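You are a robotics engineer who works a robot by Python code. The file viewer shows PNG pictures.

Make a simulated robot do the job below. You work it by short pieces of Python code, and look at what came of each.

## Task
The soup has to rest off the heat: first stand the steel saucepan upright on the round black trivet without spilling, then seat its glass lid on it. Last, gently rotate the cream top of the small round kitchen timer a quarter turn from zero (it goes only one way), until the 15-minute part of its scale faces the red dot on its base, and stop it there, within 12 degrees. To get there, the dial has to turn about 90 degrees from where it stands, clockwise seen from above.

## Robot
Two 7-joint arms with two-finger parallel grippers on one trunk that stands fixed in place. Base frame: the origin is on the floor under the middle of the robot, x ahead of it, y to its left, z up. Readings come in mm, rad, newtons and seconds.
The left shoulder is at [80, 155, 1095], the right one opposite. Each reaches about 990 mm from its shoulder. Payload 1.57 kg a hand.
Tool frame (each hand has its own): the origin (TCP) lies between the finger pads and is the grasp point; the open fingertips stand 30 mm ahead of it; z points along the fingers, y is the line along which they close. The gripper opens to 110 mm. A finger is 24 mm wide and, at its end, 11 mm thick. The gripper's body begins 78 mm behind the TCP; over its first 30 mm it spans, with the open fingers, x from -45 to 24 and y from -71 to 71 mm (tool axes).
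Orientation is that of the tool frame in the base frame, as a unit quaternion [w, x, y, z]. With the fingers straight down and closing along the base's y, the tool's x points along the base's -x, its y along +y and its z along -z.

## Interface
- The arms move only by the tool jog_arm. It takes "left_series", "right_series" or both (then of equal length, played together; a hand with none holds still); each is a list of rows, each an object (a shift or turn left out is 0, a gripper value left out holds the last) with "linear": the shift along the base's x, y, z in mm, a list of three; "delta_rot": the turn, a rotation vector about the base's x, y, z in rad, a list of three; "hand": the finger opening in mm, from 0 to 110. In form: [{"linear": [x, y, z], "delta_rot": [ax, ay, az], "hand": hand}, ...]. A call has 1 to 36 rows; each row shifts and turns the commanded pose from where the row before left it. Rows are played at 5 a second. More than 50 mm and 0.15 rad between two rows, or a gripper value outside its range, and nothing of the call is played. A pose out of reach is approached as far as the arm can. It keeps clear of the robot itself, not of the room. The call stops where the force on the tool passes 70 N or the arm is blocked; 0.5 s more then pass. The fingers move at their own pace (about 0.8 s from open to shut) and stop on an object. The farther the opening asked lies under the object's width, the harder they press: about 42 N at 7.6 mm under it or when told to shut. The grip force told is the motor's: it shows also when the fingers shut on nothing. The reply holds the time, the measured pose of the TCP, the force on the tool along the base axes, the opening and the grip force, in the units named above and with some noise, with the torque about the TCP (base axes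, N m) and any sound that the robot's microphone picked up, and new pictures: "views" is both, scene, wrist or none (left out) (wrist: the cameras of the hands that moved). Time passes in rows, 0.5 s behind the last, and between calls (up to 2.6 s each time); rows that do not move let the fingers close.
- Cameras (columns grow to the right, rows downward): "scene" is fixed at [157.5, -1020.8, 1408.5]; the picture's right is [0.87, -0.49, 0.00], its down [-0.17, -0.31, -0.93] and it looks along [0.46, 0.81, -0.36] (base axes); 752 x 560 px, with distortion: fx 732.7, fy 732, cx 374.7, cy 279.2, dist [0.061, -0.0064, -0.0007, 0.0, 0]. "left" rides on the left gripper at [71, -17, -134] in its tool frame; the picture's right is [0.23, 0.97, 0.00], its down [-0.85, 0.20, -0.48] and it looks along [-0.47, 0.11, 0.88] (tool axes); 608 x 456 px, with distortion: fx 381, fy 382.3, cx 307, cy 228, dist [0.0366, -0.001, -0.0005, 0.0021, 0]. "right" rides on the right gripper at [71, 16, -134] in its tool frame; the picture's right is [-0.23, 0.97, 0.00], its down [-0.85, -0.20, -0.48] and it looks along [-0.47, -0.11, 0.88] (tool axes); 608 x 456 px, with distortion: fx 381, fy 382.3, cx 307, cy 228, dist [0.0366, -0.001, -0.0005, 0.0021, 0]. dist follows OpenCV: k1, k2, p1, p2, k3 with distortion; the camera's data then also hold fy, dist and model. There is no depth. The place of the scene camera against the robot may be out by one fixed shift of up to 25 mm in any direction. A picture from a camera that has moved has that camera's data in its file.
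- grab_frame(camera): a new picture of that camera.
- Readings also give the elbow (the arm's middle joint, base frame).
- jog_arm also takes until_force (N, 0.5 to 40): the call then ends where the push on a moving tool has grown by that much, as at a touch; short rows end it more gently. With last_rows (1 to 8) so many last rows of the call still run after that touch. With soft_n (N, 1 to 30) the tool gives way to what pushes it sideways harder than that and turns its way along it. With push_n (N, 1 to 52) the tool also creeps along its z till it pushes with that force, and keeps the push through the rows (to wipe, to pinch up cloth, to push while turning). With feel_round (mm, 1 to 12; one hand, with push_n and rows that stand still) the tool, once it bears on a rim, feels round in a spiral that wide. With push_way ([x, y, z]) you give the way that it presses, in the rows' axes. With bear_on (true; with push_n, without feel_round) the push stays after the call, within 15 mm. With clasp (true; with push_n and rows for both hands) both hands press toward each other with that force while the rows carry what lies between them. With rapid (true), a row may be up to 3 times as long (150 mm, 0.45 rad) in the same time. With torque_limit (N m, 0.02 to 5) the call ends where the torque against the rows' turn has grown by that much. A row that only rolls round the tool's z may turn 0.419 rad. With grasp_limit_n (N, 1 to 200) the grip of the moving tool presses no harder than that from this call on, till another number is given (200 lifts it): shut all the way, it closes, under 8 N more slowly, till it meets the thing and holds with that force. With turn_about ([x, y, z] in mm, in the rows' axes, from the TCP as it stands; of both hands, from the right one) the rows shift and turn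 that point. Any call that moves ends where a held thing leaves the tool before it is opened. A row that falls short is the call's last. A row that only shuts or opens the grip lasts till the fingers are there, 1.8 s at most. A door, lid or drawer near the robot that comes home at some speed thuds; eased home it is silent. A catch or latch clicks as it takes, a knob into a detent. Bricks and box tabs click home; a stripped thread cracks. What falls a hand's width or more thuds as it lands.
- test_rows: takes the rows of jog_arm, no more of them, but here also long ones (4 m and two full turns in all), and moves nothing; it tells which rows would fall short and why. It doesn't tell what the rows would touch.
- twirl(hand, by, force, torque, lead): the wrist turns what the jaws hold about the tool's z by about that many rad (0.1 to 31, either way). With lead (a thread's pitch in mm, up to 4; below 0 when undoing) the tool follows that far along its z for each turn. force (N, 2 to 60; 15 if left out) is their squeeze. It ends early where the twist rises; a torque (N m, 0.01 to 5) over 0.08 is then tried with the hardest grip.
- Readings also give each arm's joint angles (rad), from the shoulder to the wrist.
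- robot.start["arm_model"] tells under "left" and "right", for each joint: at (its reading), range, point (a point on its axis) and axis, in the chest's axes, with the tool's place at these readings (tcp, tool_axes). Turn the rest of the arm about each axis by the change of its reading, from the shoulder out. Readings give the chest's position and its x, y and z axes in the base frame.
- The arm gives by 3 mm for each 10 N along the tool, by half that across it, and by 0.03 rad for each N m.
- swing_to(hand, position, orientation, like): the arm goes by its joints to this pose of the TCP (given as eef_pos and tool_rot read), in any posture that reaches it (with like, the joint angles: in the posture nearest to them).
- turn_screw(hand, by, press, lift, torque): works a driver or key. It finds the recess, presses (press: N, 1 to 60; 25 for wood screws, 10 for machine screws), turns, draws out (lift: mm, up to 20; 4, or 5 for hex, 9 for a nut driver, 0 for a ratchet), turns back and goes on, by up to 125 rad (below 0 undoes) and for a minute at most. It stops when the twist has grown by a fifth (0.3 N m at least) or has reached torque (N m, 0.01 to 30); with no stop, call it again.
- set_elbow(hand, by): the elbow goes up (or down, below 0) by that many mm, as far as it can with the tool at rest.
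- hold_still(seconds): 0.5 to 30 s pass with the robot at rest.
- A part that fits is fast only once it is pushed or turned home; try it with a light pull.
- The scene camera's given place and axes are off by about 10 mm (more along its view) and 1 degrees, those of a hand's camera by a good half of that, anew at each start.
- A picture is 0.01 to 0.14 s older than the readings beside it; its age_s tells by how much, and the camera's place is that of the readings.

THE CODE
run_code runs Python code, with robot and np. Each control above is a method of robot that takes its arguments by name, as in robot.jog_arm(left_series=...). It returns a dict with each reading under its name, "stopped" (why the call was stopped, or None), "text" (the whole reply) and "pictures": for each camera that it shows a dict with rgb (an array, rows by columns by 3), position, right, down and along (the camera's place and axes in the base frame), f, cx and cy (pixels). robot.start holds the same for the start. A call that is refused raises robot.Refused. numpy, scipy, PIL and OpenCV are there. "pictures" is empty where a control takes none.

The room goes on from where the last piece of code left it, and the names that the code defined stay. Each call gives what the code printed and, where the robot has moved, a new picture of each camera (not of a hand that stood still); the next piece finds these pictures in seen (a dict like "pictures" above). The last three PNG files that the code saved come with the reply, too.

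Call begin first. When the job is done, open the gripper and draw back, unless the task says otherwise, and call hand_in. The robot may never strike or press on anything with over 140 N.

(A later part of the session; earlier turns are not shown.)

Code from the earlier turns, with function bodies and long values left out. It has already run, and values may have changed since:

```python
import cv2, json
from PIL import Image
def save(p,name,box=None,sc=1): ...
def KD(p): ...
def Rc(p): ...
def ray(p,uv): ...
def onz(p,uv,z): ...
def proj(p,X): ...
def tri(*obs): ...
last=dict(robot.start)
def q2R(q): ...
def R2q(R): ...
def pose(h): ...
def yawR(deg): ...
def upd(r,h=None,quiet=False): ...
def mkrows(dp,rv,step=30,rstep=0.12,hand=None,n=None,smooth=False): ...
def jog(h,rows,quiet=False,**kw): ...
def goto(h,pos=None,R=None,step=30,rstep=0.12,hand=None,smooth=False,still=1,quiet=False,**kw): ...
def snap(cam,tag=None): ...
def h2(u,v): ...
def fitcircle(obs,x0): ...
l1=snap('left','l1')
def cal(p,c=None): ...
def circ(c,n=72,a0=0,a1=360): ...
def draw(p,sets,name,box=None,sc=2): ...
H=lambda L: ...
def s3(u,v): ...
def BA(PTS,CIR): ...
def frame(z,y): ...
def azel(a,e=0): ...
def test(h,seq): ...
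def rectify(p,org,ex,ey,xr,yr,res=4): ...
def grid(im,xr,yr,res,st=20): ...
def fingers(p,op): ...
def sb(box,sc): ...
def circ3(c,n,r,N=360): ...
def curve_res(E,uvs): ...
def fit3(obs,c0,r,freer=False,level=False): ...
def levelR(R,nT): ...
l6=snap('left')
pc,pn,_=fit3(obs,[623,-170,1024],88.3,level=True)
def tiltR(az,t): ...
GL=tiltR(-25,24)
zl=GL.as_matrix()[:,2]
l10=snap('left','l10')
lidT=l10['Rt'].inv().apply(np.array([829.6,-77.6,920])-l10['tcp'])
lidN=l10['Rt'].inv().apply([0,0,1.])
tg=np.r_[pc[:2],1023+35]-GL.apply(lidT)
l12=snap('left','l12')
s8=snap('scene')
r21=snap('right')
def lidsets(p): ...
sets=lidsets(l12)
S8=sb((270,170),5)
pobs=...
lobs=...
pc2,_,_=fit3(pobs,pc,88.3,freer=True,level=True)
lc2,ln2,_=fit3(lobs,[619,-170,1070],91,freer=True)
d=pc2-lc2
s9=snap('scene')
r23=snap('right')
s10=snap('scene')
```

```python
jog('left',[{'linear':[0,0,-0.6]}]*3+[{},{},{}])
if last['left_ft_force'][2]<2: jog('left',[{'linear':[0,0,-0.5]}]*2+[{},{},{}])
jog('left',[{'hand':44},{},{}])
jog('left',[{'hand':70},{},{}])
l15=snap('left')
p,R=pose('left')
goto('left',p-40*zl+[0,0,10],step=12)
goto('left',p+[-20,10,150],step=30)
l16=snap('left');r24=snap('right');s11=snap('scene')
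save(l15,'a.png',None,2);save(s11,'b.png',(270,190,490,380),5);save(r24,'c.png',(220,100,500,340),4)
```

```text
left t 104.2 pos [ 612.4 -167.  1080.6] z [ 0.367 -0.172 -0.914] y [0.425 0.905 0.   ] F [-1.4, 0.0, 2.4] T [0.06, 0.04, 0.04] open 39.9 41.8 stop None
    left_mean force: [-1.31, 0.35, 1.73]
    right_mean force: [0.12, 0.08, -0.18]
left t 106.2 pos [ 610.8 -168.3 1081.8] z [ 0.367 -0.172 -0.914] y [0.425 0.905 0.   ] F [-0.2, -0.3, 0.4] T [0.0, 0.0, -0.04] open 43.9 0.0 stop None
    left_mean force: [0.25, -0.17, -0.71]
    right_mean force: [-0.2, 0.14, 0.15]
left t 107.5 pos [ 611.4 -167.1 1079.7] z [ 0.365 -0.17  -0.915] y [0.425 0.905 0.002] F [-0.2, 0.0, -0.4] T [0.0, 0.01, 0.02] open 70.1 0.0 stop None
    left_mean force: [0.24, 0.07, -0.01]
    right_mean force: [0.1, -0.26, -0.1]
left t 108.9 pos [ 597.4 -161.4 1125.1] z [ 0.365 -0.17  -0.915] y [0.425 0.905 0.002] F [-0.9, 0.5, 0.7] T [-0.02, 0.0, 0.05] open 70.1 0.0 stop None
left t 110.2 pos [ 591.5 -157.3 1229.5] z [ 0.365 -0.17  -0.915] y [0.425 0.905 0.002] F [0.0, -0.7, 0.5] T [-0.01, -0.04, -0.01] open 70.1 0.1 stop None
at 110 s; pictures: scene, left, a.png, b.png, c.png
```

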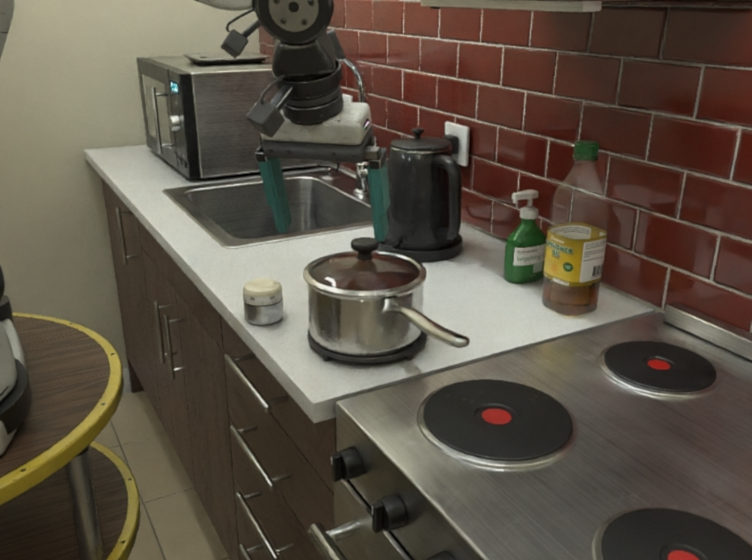

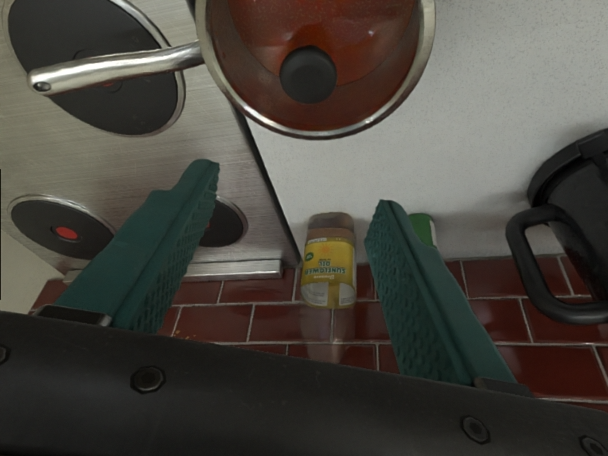

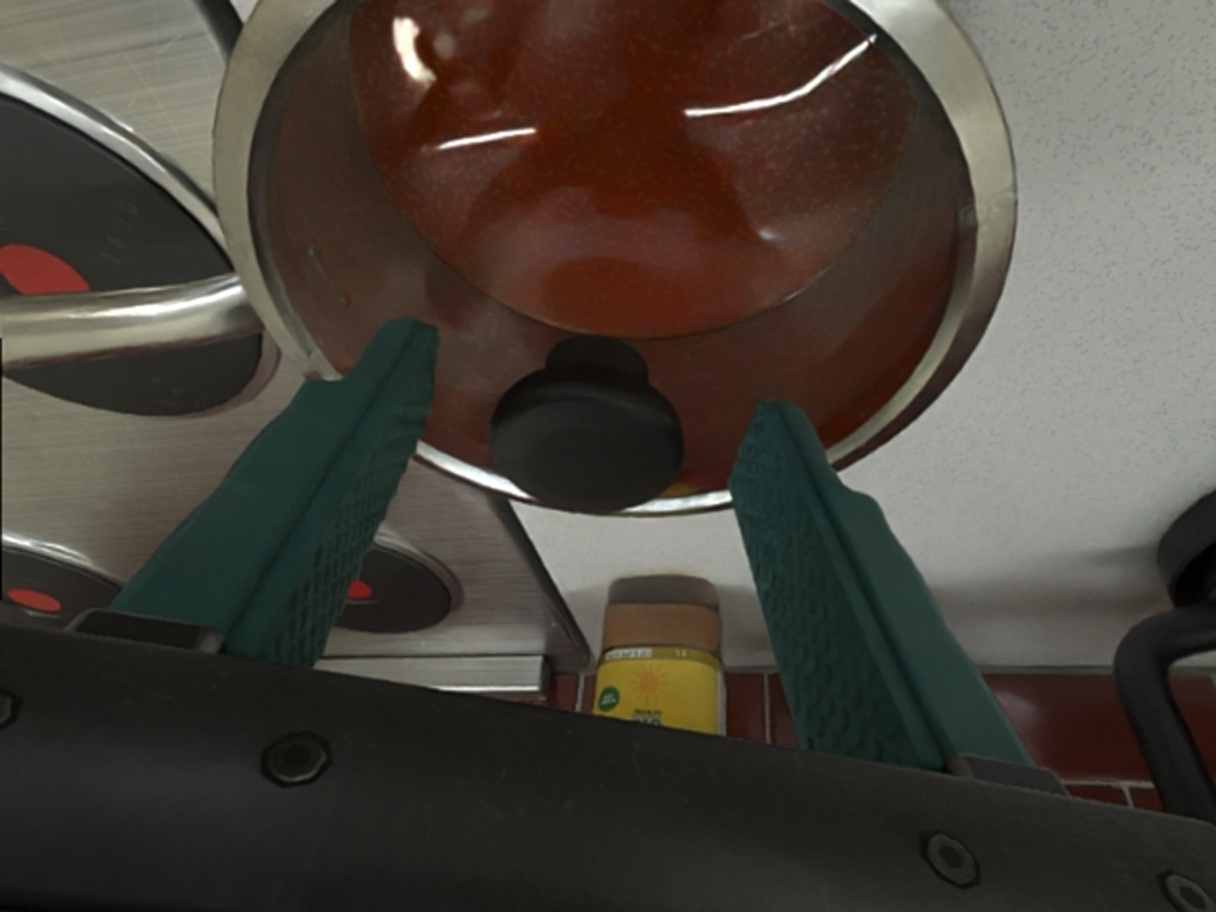

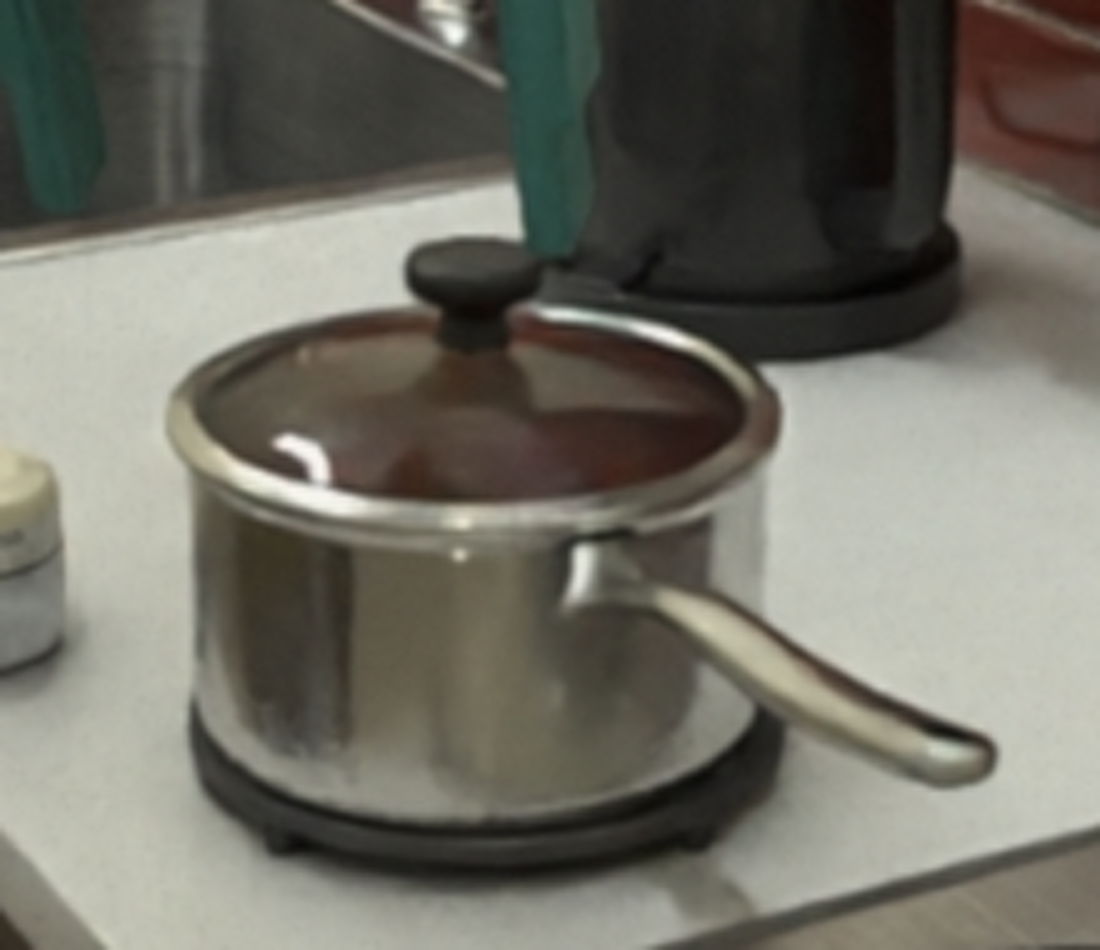

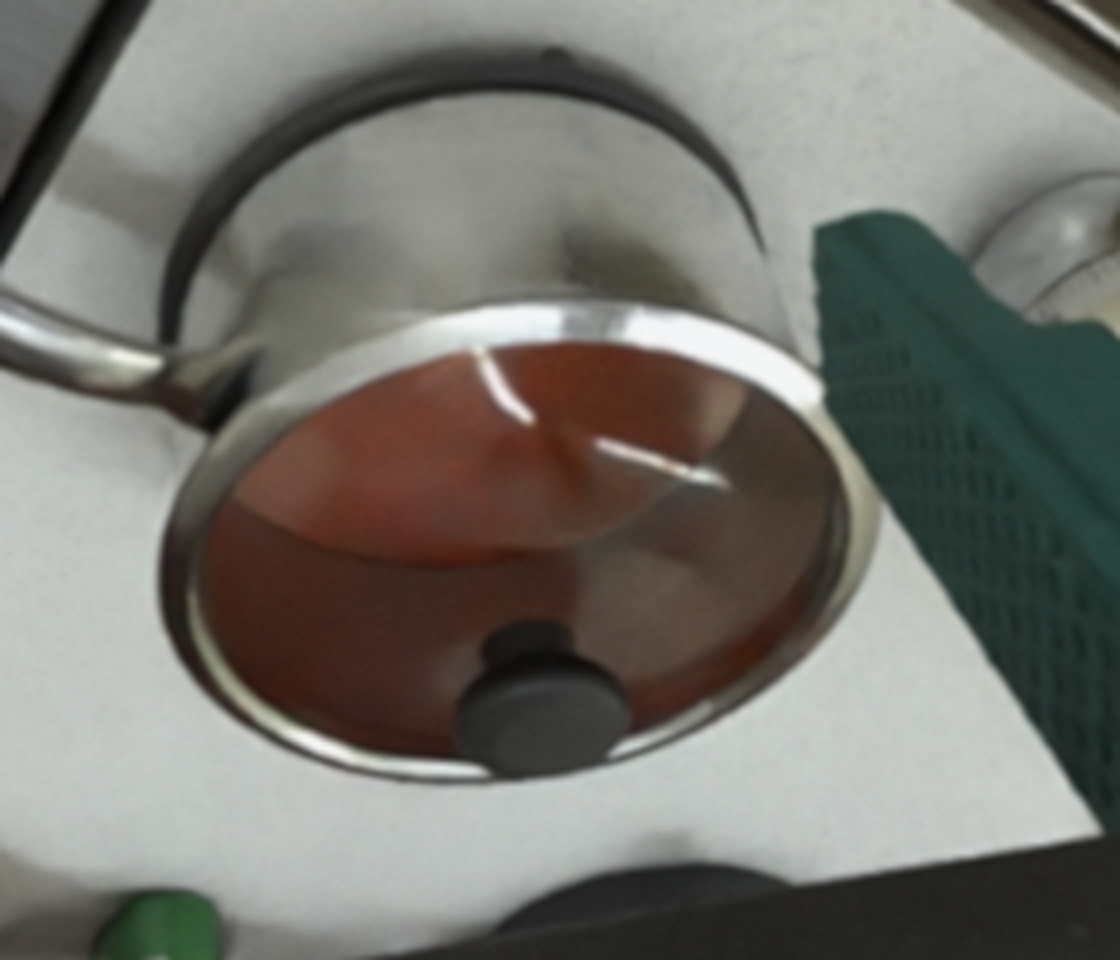

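```python
goto('right',[430,-400,1200],yawR(0))
goto('left',[560,20,1150],yawR(0),hand=110)
goto('left',[560,0,1100],yawR(0))
t1=snap('left','t1')
print(last['left_joint angles'])
def crop(p,X,half=70,sc=6):
    u,v=proj(cal(p),X)[0]
    M=np.array([[sc,0,-sc*(u-half)],[0,sc,-sc*(v-half)]],float)
    return cv2.warpAffine(p['rgb'],M,(2*half*sc,2*half*sc),flags=cv2.INTER_CUBIC)
TM=np.array([515.6,-15.2,945])
Image.fromarray(np.hstack([crop(l1,TM,60,5),crop(s11,TM,30,10)])).save('a.png')
save(t1,'b.png',None,2)
for y in (-150,-120,120,150): 
    print(y);test('left',[([560,0,1120],yawR(y/2)),([560,-15,1100],yawR(y))])
```

```text
right t 112.4 pos [ 427.9 -401.2 1198.8] z [-0.004  0.002 -1.   ] y [0.    1.    0.002] F [0.4, -0.6, 0.1] T [0.03, -0.02, -0.03] open 109.7 0.1 stop None
left t 114.3 pos [ 560.3   20.  1152.7] z [ 0.008  0.002 -1.   ] y [-0.01   1.     0.002] F [0.3, 0.9, 0.1] T [0.01, 0.01, -0.01] open 109.6 0.1 stop None
left t 115.3 pos [5.6160e+02 6.0000e-01 1.1006e+03] z [-0.006  0.    -1.   ] y [ 0.012  1.    -0.   ] F [-1.2, 0.4, 0.1] T [0.0, 0.0, -0.01] open 109.6 0.1 stop None
[-0.456, 0.403, -0.101, 1.642, -0.119, 1.161, 0.401]
-150
every row is in reach
-120
every row is in reach
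120
every row is in reach
150
every row is in reach
at 115 s; pictures: scene, right, left, a.png, b.png
```

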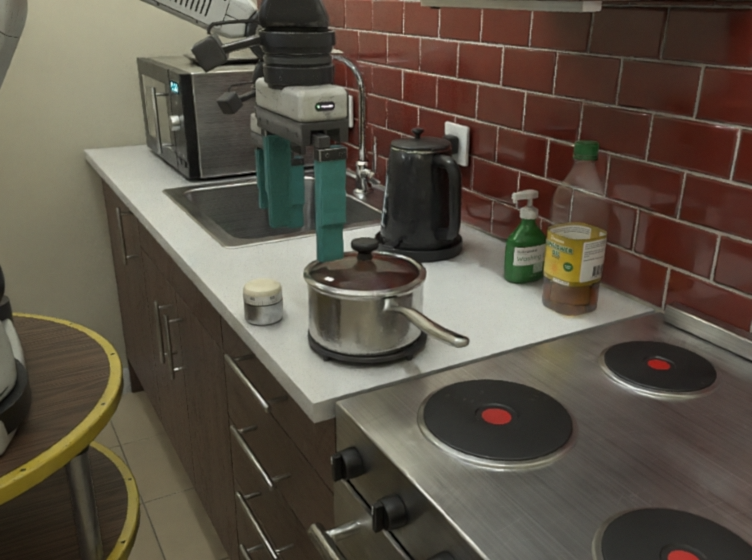

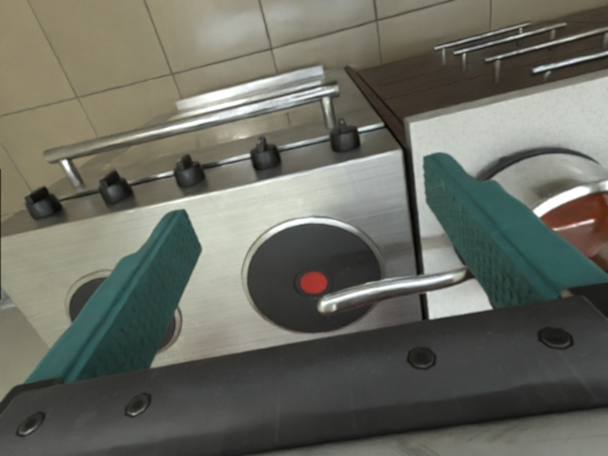

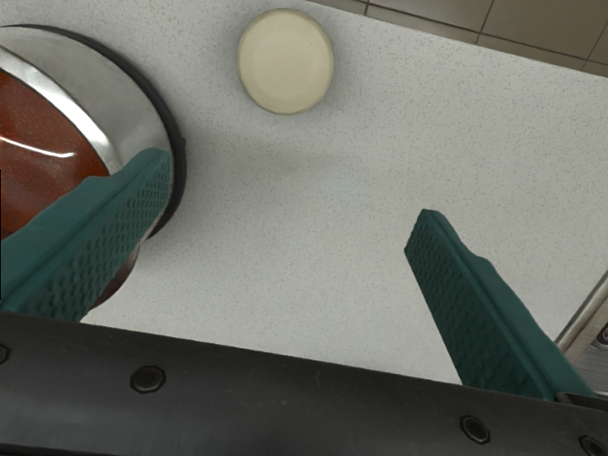

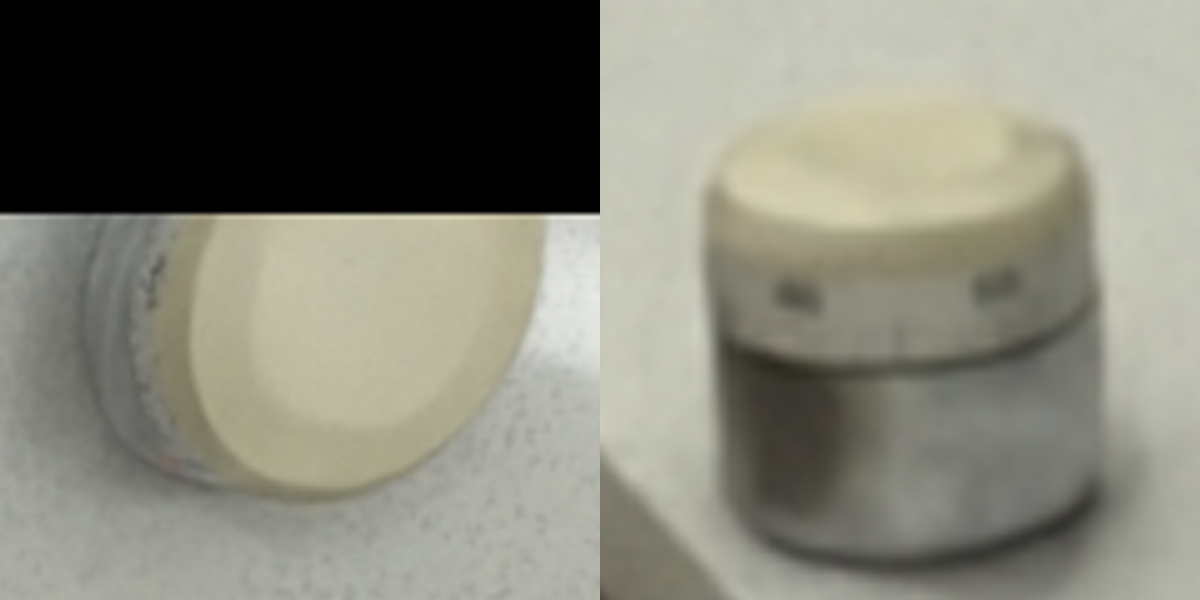

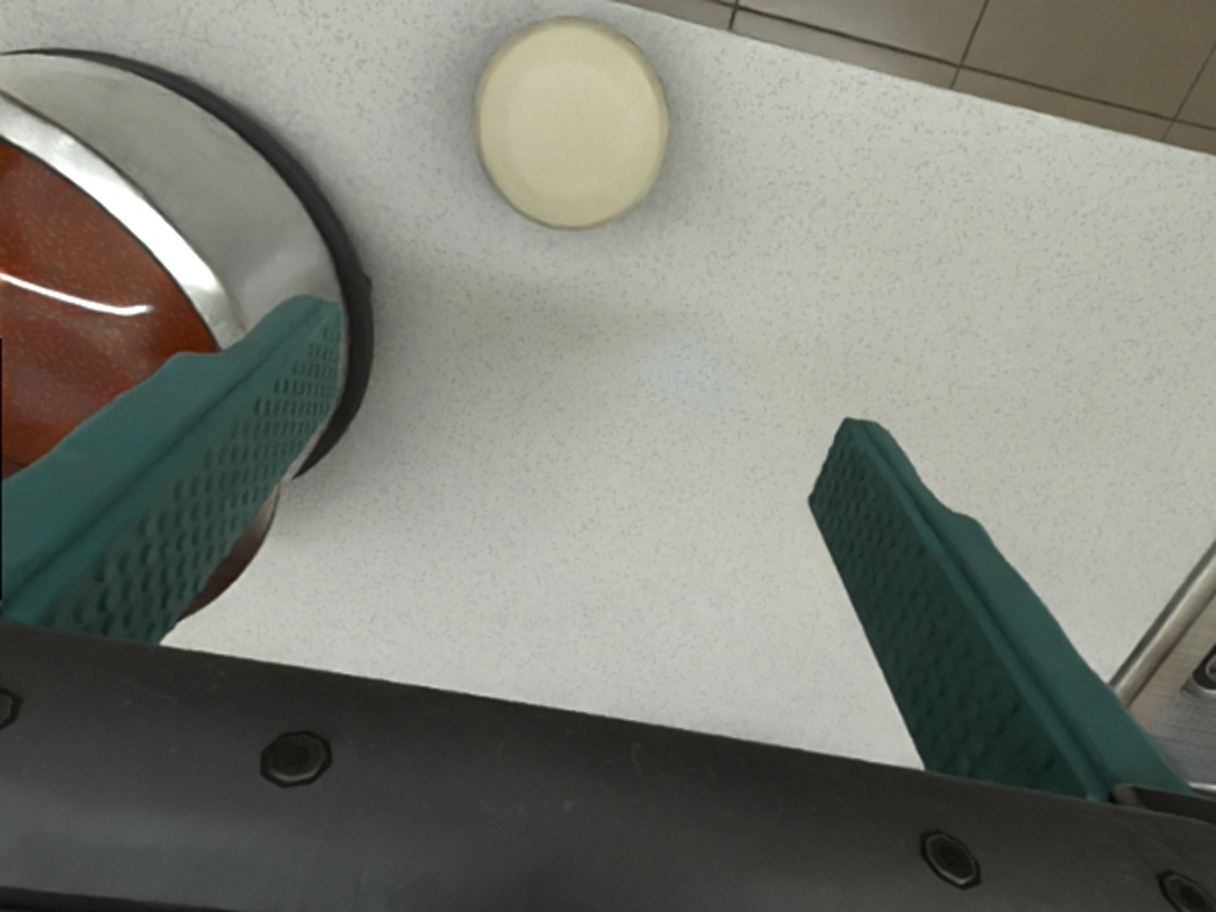

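```python
goto('left',[570,30,1110],yawR(-85),rstep=0.14)
goto('left',[580,30,1080],yawR(-165),rstep=0.14)
t2=snap('left','t2');print(last['left_joint angles'])
GV=tiltR(-165,25)
test('left',[([600,30,1010],GV)])
goto('left',[600,30,1010],GV,step=20)
t3=snap('left','t3');print(last['left_joint angles'])
Image.fromarray(np.hstack([crop(t2,TM,75,4),crop(t3,TM,75,4)])).save('a.png')
```

```text
left t 118.0 pos [ 569.    30.3 1109.1] z [ 0.002 -0.004 -1.   ] y [0.996 0.093 0.001] F [0.4, -0.4, -0.1] T [-0.02, 0.02, 0.0] open 109.6 0.1 stop None
left t 121.0 pos [ 580.8   30.1 1079.5] z [-0.001  0.004 -1.   ] y [ 0.258 -0.966 -0.004] F [-0.2, 1.0, -0.1] T [-0.01, 0.02, 0.01] open 109.6 0.1 stop None
[0.01, 0.461, 0.438, 1.644, -0.372, 1.164, -2.323]
every row is in reach
left t 122.4 pos [ 599.3   31.  1010.2] z [-0.408 -0.114 -0.906] y [ 0.257 -0.966  0.006] F [1.4, 0.6, -0.2] T [0.01, 0.03, -0.01] open 109.6 0.1 stop None
[0.049, 0.812, 0.417, 1.293, -0.204, 1.506, -2.48]
at 122 s; pictures: scene, left, a.png
```

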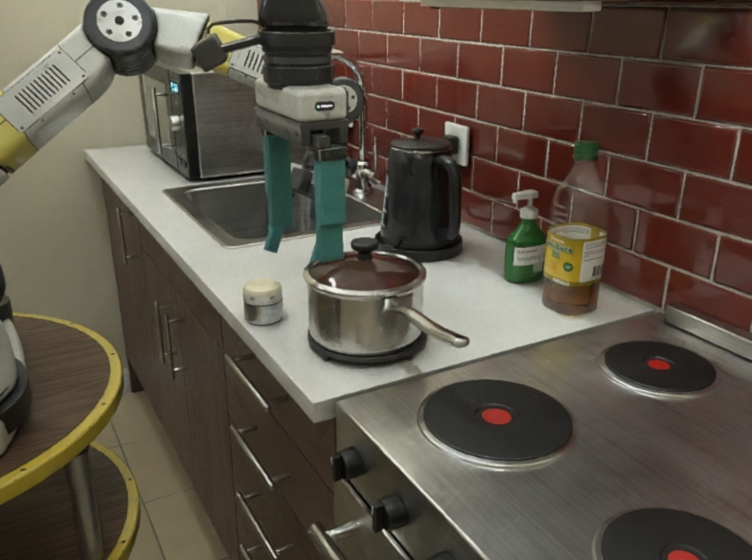

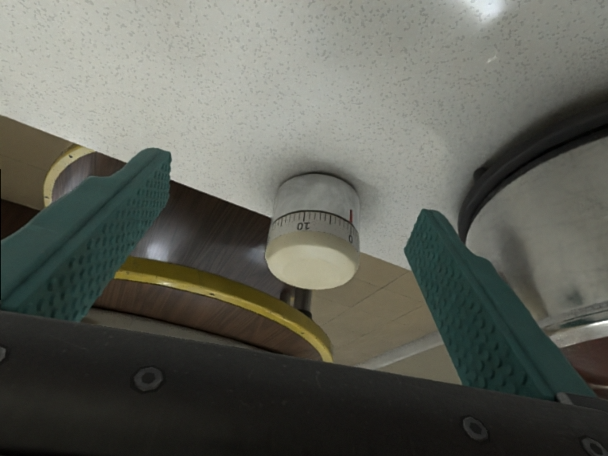

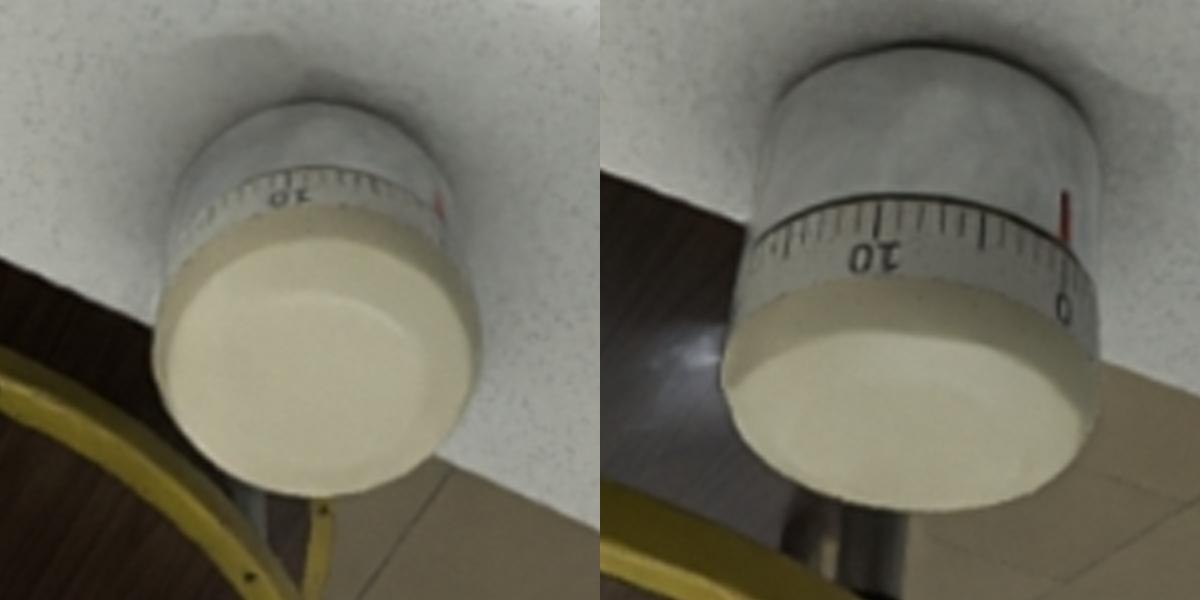

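```python
def uncrop(p,X,half,sc,L,xoff=0):
    u,v=proj(cal(p),X)[0]
    return [((a-xoff)/sc+u-half,b/sc+v-half) for a,b in L]
seam=[(t3,uncrop(t3,TM,75,4,[(760,241),(820,207),(880,195),(940,195),(990,206),(1040,226),(1070,247)],600)),
      (t2,uncrop(t2,TM,75,4,[(215,203),(260,177),(310,166),(370,174),(420,198)])),
      (s11,uncrop(s11,TM,30,10,[(730,345),(800,365),(890,370),(1000,355),(1080,312)],600))]
sc_,_,sr_=fit3(seam,[515,-15,945],30,freer=True,level=True)
top=[(t1,H([(474,120),(668,125),(572,16),(570,229),(505,43),(640,45),(503,197),(640,196)])),(l6,H([(667,70),(793,66),(725,138),(685,20),(770,117)]))]
fit3(top,[515,-15,962],30,freer=True,level=True)
bot=[(t3,uncrop(t3,TM,75,4,[(790,88),(850,54),(920,44),(1000,56),(1070,100)],600)),(t2,uncrop(t2,TM,75,4,[(215,142),(260,112),(310,101),(370,113),(420,148)]))]
fit3(bot,[515,-15,914],29,freer=True,level=True)
def unwrap(p,c,r,ar=(-110,130),zr=(905,975),k=5):
    a=np.radians(np.arange(ar[0],ar[1],1/k));zs=np.arange(zr[1],zr[0],-1/k)
    A,Z=np.meshgrid(a,zs);P=np.stack([c[0]+r*np.cos(A),c[1]+r*np.sin(A),Z],-1)
    uv=proj(cal(p),P.reshape(-1,3)).reshape(A.shape+(2,)).astype(np.float32)
    im=cv2.remap(p['rgb'],uv[...,0],uv[...,1],cv2.INTER_CUBIC)
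    return grid(im,ar,zr,k,10)
Image.fromarray(np.vstack([unwrap(p,sc_,sr_) for p in (t3,t2)])).save('a.png')
```

```text
c [516.8 -18.5 946. ] n [0. 0. 1.] tilt 0.0 r 30.5 rms 0.61
c [516.  -15.  969.7] n [-0.  0.  1.] tilt 0.0 r 30.3 rms 0.67
c [515.  -19.  911.1] n [-0.  0.  1.] tilt 0.0 r 30.8 rms 0.28
at 122 s; pictures: a.png
```

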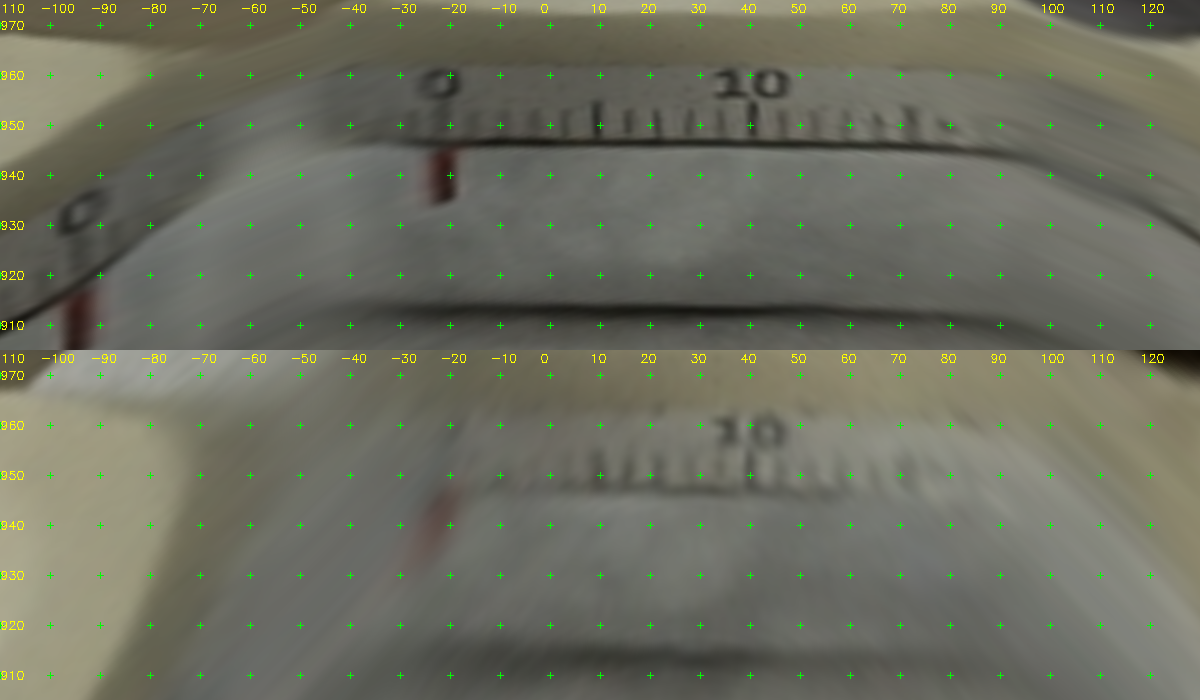

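```python
TC=np.array([516.3,-16.8])
goto('left',[570,10,1060],yawR(-165),hand=84,step=20)
goto('left',np.r_[TC,1030],yawR(-165),step=20)
t4=snap('left','t4')
goto('left',np.r_[TC,981],yawR(-165),step=6,until_force=3)
t5=snap('left','t5');print(last['left_joint angles'])
s12=snap('scene')
draw(t5,[circ(np.r_[TC,946,30.4],36),circ(np.r_[TC,970,30.4],36),fingers(t5,84)],'a.png');save(s12,'b.png',(200,230,340,340),6)
test('left',[(np.r_[TC,981],yawR(-195))])
```

```text
left t 123.7 pos [ 571.5   10.  1059.4] z [-0.001  0.004 -1.   ] y [ 0.264 -0.965 -0.004] F [0.8, -0.9, 0.5] T [0.02, 0.01, 0.02] open 83.9 0.0 stop None
left t 124.9 pos [ 514.4  -17.9 1029.2] z [ 0.001  0.004 -1.   ] y [ 0.264 -0.965 -0.004] F [-0.1, -0.4, -0.3] T [-0.01, -0.01, -0.03] open 83.9 0.1 stop None
left t 127.4 pos [516.9 -17.3 980.9] z [-0.002 -0.    -1.   ] y [ 0.258 -0.966 -0.   ] F [0.2, 0.0, 0.7] T [0.0, 0.0, 0.01] open 83.9 0.1 stop None
[-0.105, 0.496, 0.389, 1.936, -0.431, 0.862, -2.119]
every row is in reach
at 127 s; pictures: scene, left, a.png, b.png
```

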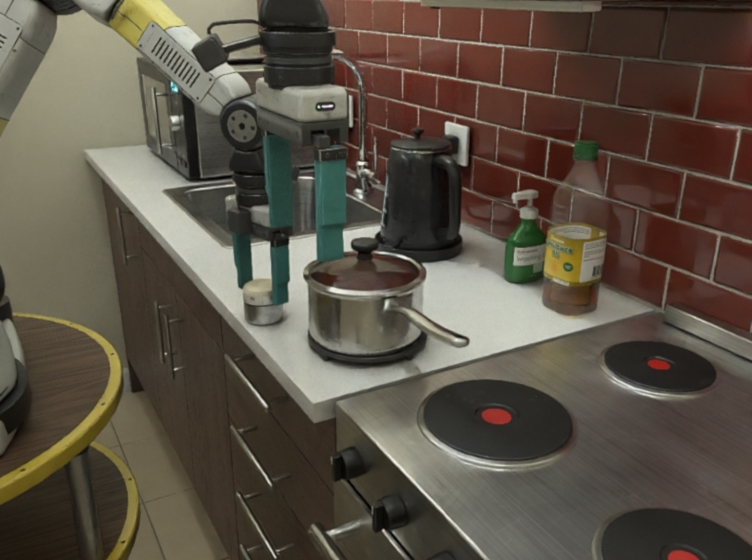

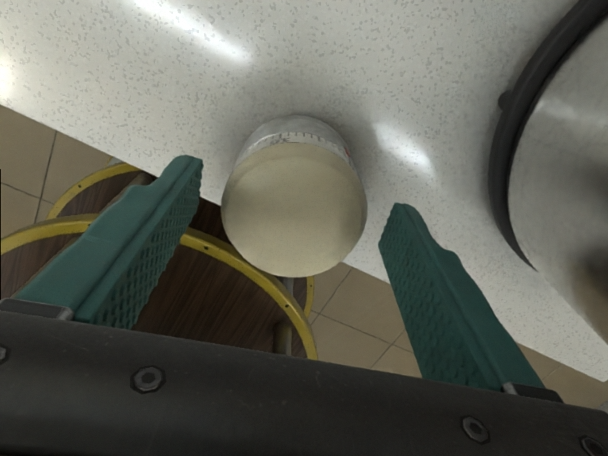

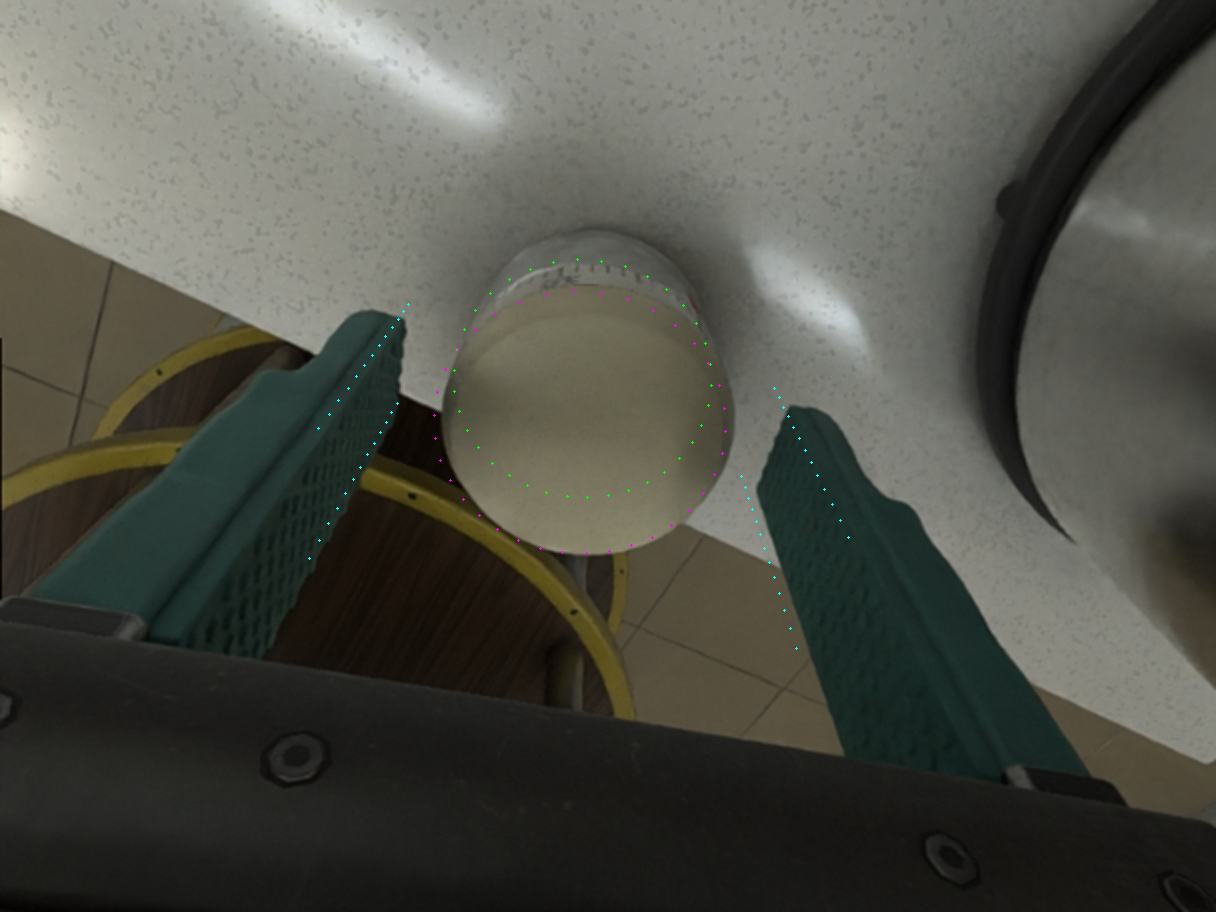

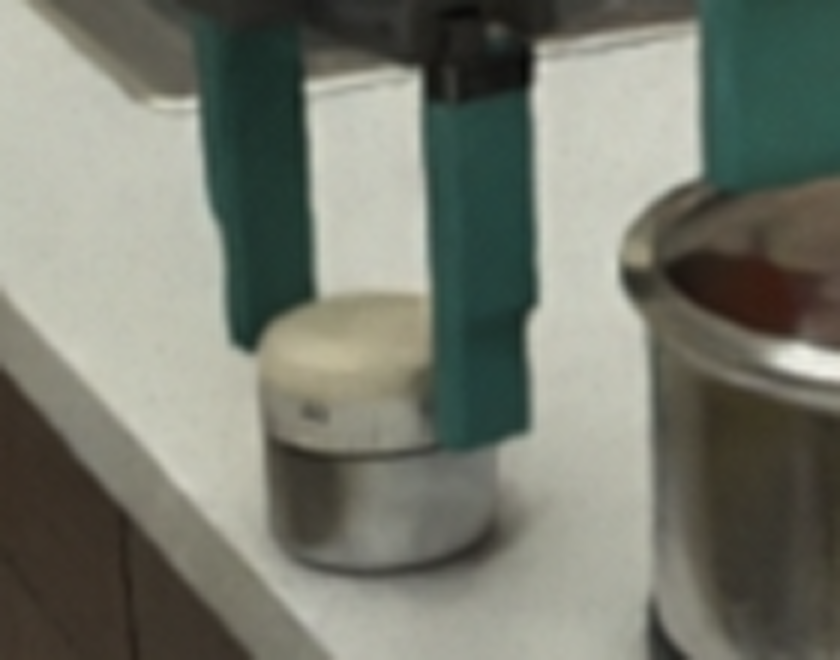

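```python
jog('left',[{'hand':66},{},{}])
jog('left',[{'hand':50},{},{},{},{}],grasp_limit_n=14)
jog('left',[{'linear':[0,0,-0.5]}]*2+[{},{},{}])
t6=snap('left','t6')
jog('left',[{'delta_rot':[0,0,-np.radians(2.5)]}]*10+[{},{},{}],torque_limit=0.35)
t7=snap('left','t7')
def yawof(p): y=p['Rt'].as_matrix()[:,1];return np.degrees(np.arctan2(-y[0],y[1]))
print(yawof(t6),yawof(t7))
c0=np.r_[TC+[0.3,-1.5],0]
Image.fromarray(np.vstack([unwrap(p,c0,30.5) for p in (t6,t7)])).save('a.png')
Image.fromarray(np.hstack([crop(p,TM+[10,0,0],75,4) for p in (t6,t7)])).save('b.png')
```

```text
left t 128.5 pos [517.  -17.  980.4] z [-0.004 -0.001 -1.   ] y [ 0.258 -0.966 -0.001] F [0.5, -0.6, -0.4] T [-0.03, -0.01, 0.0] open 65.7 0.1 stop None
    left_mean force: [-0.15, -0.28, 0.23]
    right_mean force: [0.06, -0.06, -0.04]
left t 130.3 pos [517.2 -17.3 979.9] z [ 0.003 -0.004 -1.   ] y [ 0.26  -0.966  0.004] F [-1.2, -0.7, -0.6] T [-0.01, -0.02, 0.02] open 61.5 11.3 stop None
    left_mean force: [-0.06, 0.11, -0.21]
    right_mean force: [-0.02, 0.01, 0.01]
left t 131.4 pos [516.1 -18.9 980.8] z [ 0.003 -0.004 -1.   ] y [ 0.26  -0.966  0.004] F [-1.4, 0.8, 2.0] T [0.01, -0.03, -0.01] open 61.5 11.7 stop None
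    left_mean force: [-0.68, 0.89, 2.07]
    right_mean force: [-0.24, 0.04, -0.3]
left t 134.1 pos [516.5 -18.9 980.8] z [-0.002 -0.004 -1.   ] y [-0.175 -0.985  0.004] F [0.8, 0.3, 1.7] T [-0.04, -0.03, -0.02] open 61.5 11.2 stop None
    left_mean force: [0.69, 0.34, 2.14]
    right_mean force: [-0.09, 0.06, -0.02]
-164.93967008682228 169.90186260676072
at 134 s; pictures: scene, left, a.png, b.png
```

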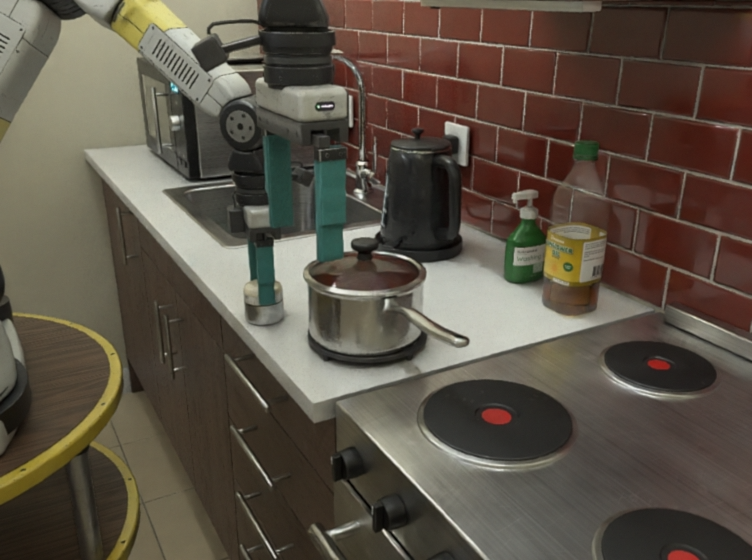

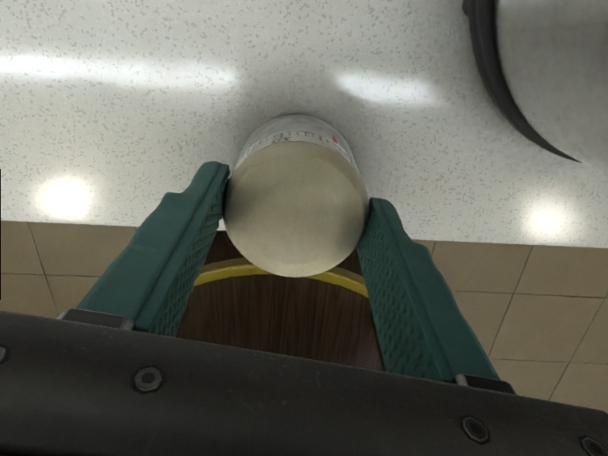

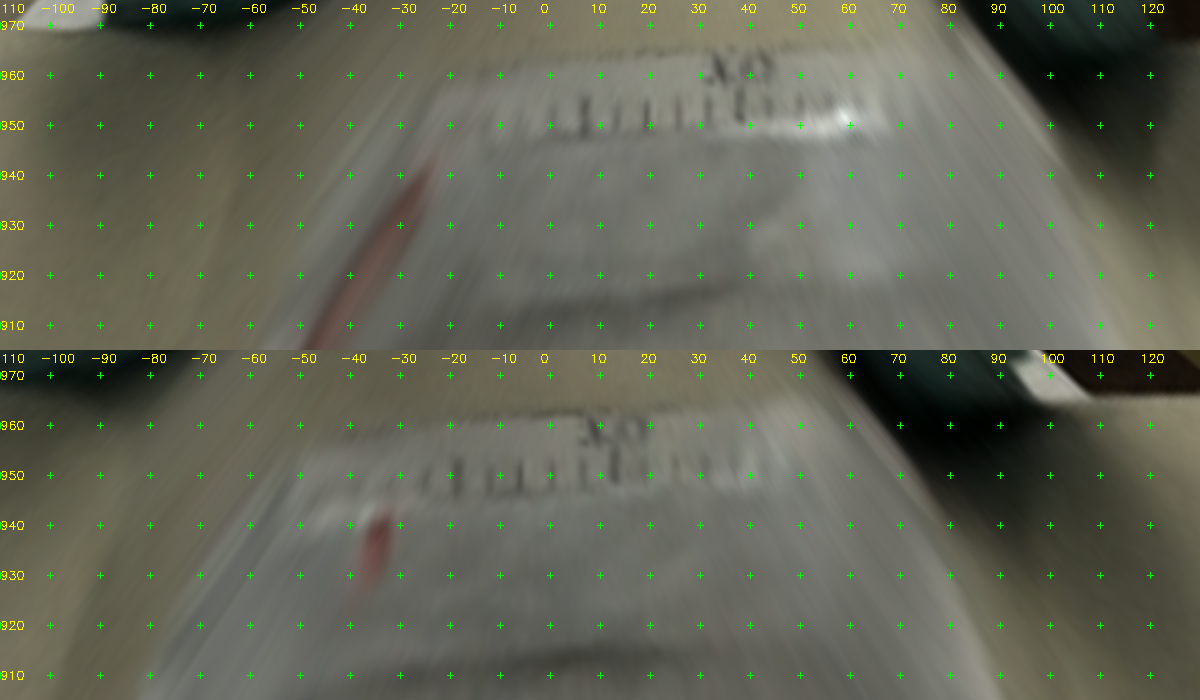

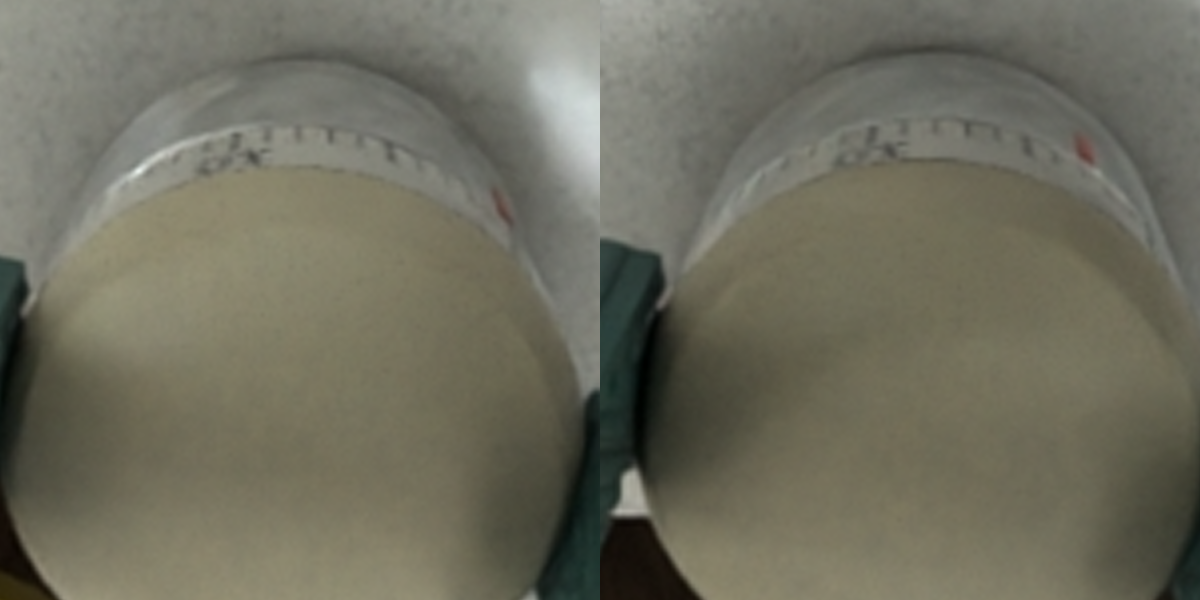

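```python
jog('left',[{'hand':76},{},{}])
t8=snap('left','t8')
goto('left',np.r_[TC+[0,-0.7],981],yawR(-165),rstep=0.14)
jog('left',[{'hand':65},{},{}])
jog('left',[{'hand':50},{},{},{},{}],grasp_limit_n=24)
jog('left',[{}]*6,push_n=9)
t9=snap('left','t9')
jog('left',[{},{}]+[{'delta_rot':[0,0,-np.radians(2.5)]}]*10+[{},{}],push_n=9)
t10=snap('left','t10')
print(yawof(t9),yawof(t10))
Image.fromarray(np.vstack([unwrap(p,c0+[0,-1,0],30.5) for p in (t8,t9,t10)])).save('a.png')
Image.fromarray(np.hstack([crop(p,TM+[10,0,0],75,4) for p in (t8,t10)])).save('b.png')
```

```text
left t 135.3 pos [517.1 -18.1 980.5] z [-0.002 -0.004 -1.   ] y [-0.175 -0.985  0.004] F [0.4, -0.6, -0.6] T [-0.01, 0.0, 0.02] open 76.3 0.1 stop None
    left_mean force: [-0.22, 0.1, 0.88]
    right_mean force: [0.02, 0.17, -0.12]
left t 136.5 pos [517.6 -16.9 981.2] z [-0.001  0.006 -1.   ] y [ 0.258 -0.966 -0.006] F [0.2, 0.1, -0.2] T [0.01, -0.01, -0.01] open 76.3 0.1 stop None
left t 138.7 pos [517.8 -16.5 980.8] z [-0.006 -0.001 -1.   ] y [ 0.258 -0.966 -0.001] F [0.4, -0.3, 0.5] T [0.0, 0.01, 0.0] open 67.3 0.0 stop None
    left_mean force: [-0.05, 0.0, -0.25]
    right_mean force: [0.12, -0.13, -0.25]
left t 140.0 pos [516.5 -15.8 981.8] z [ 0.002 -0.002 -1.   ] y [ 0.254 -0.967  0.002] F [-0.9, 0.4, 1.7] T [-0.06, -0.04, -0.02] open 60.6 24.4 stop None
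    left_mean force: [-0.04, -0.42, 1.34]
    right_mean force: [0.12, 0.12, -0.24]
left t 141.4 pos [516.6 -15.9 981.7] z [ 0.002 -0.002 -1.   ] y [ 0.256 -0.967  0.002] F [-1.7, 1.6, 6.6] T [0.01, -0.03, 0.0] open 60.6 24.8 stop None
    left_mean force: [-1.61, 1.17, 8.14]
    right_mean force: [-0.05, 0.06, 0.02]
left t 144.4 pos [517.5 -16.5 981.9] z [-0.002 -0.002 -1.   ] y [-0.173 -0.985  0.002] F [0.1, 0.6, 9.4] T [0.01, 0.05, -0.01] open 60.6 25.0 stop None
    left_mean force: [0.0, 1.16, 9.26]
    right_mean force: [-0.09, -0.1, 0.29]
-165.18174263231296 170.01595057086246
at 144 s; pictures: scene, a.png, b.png
```

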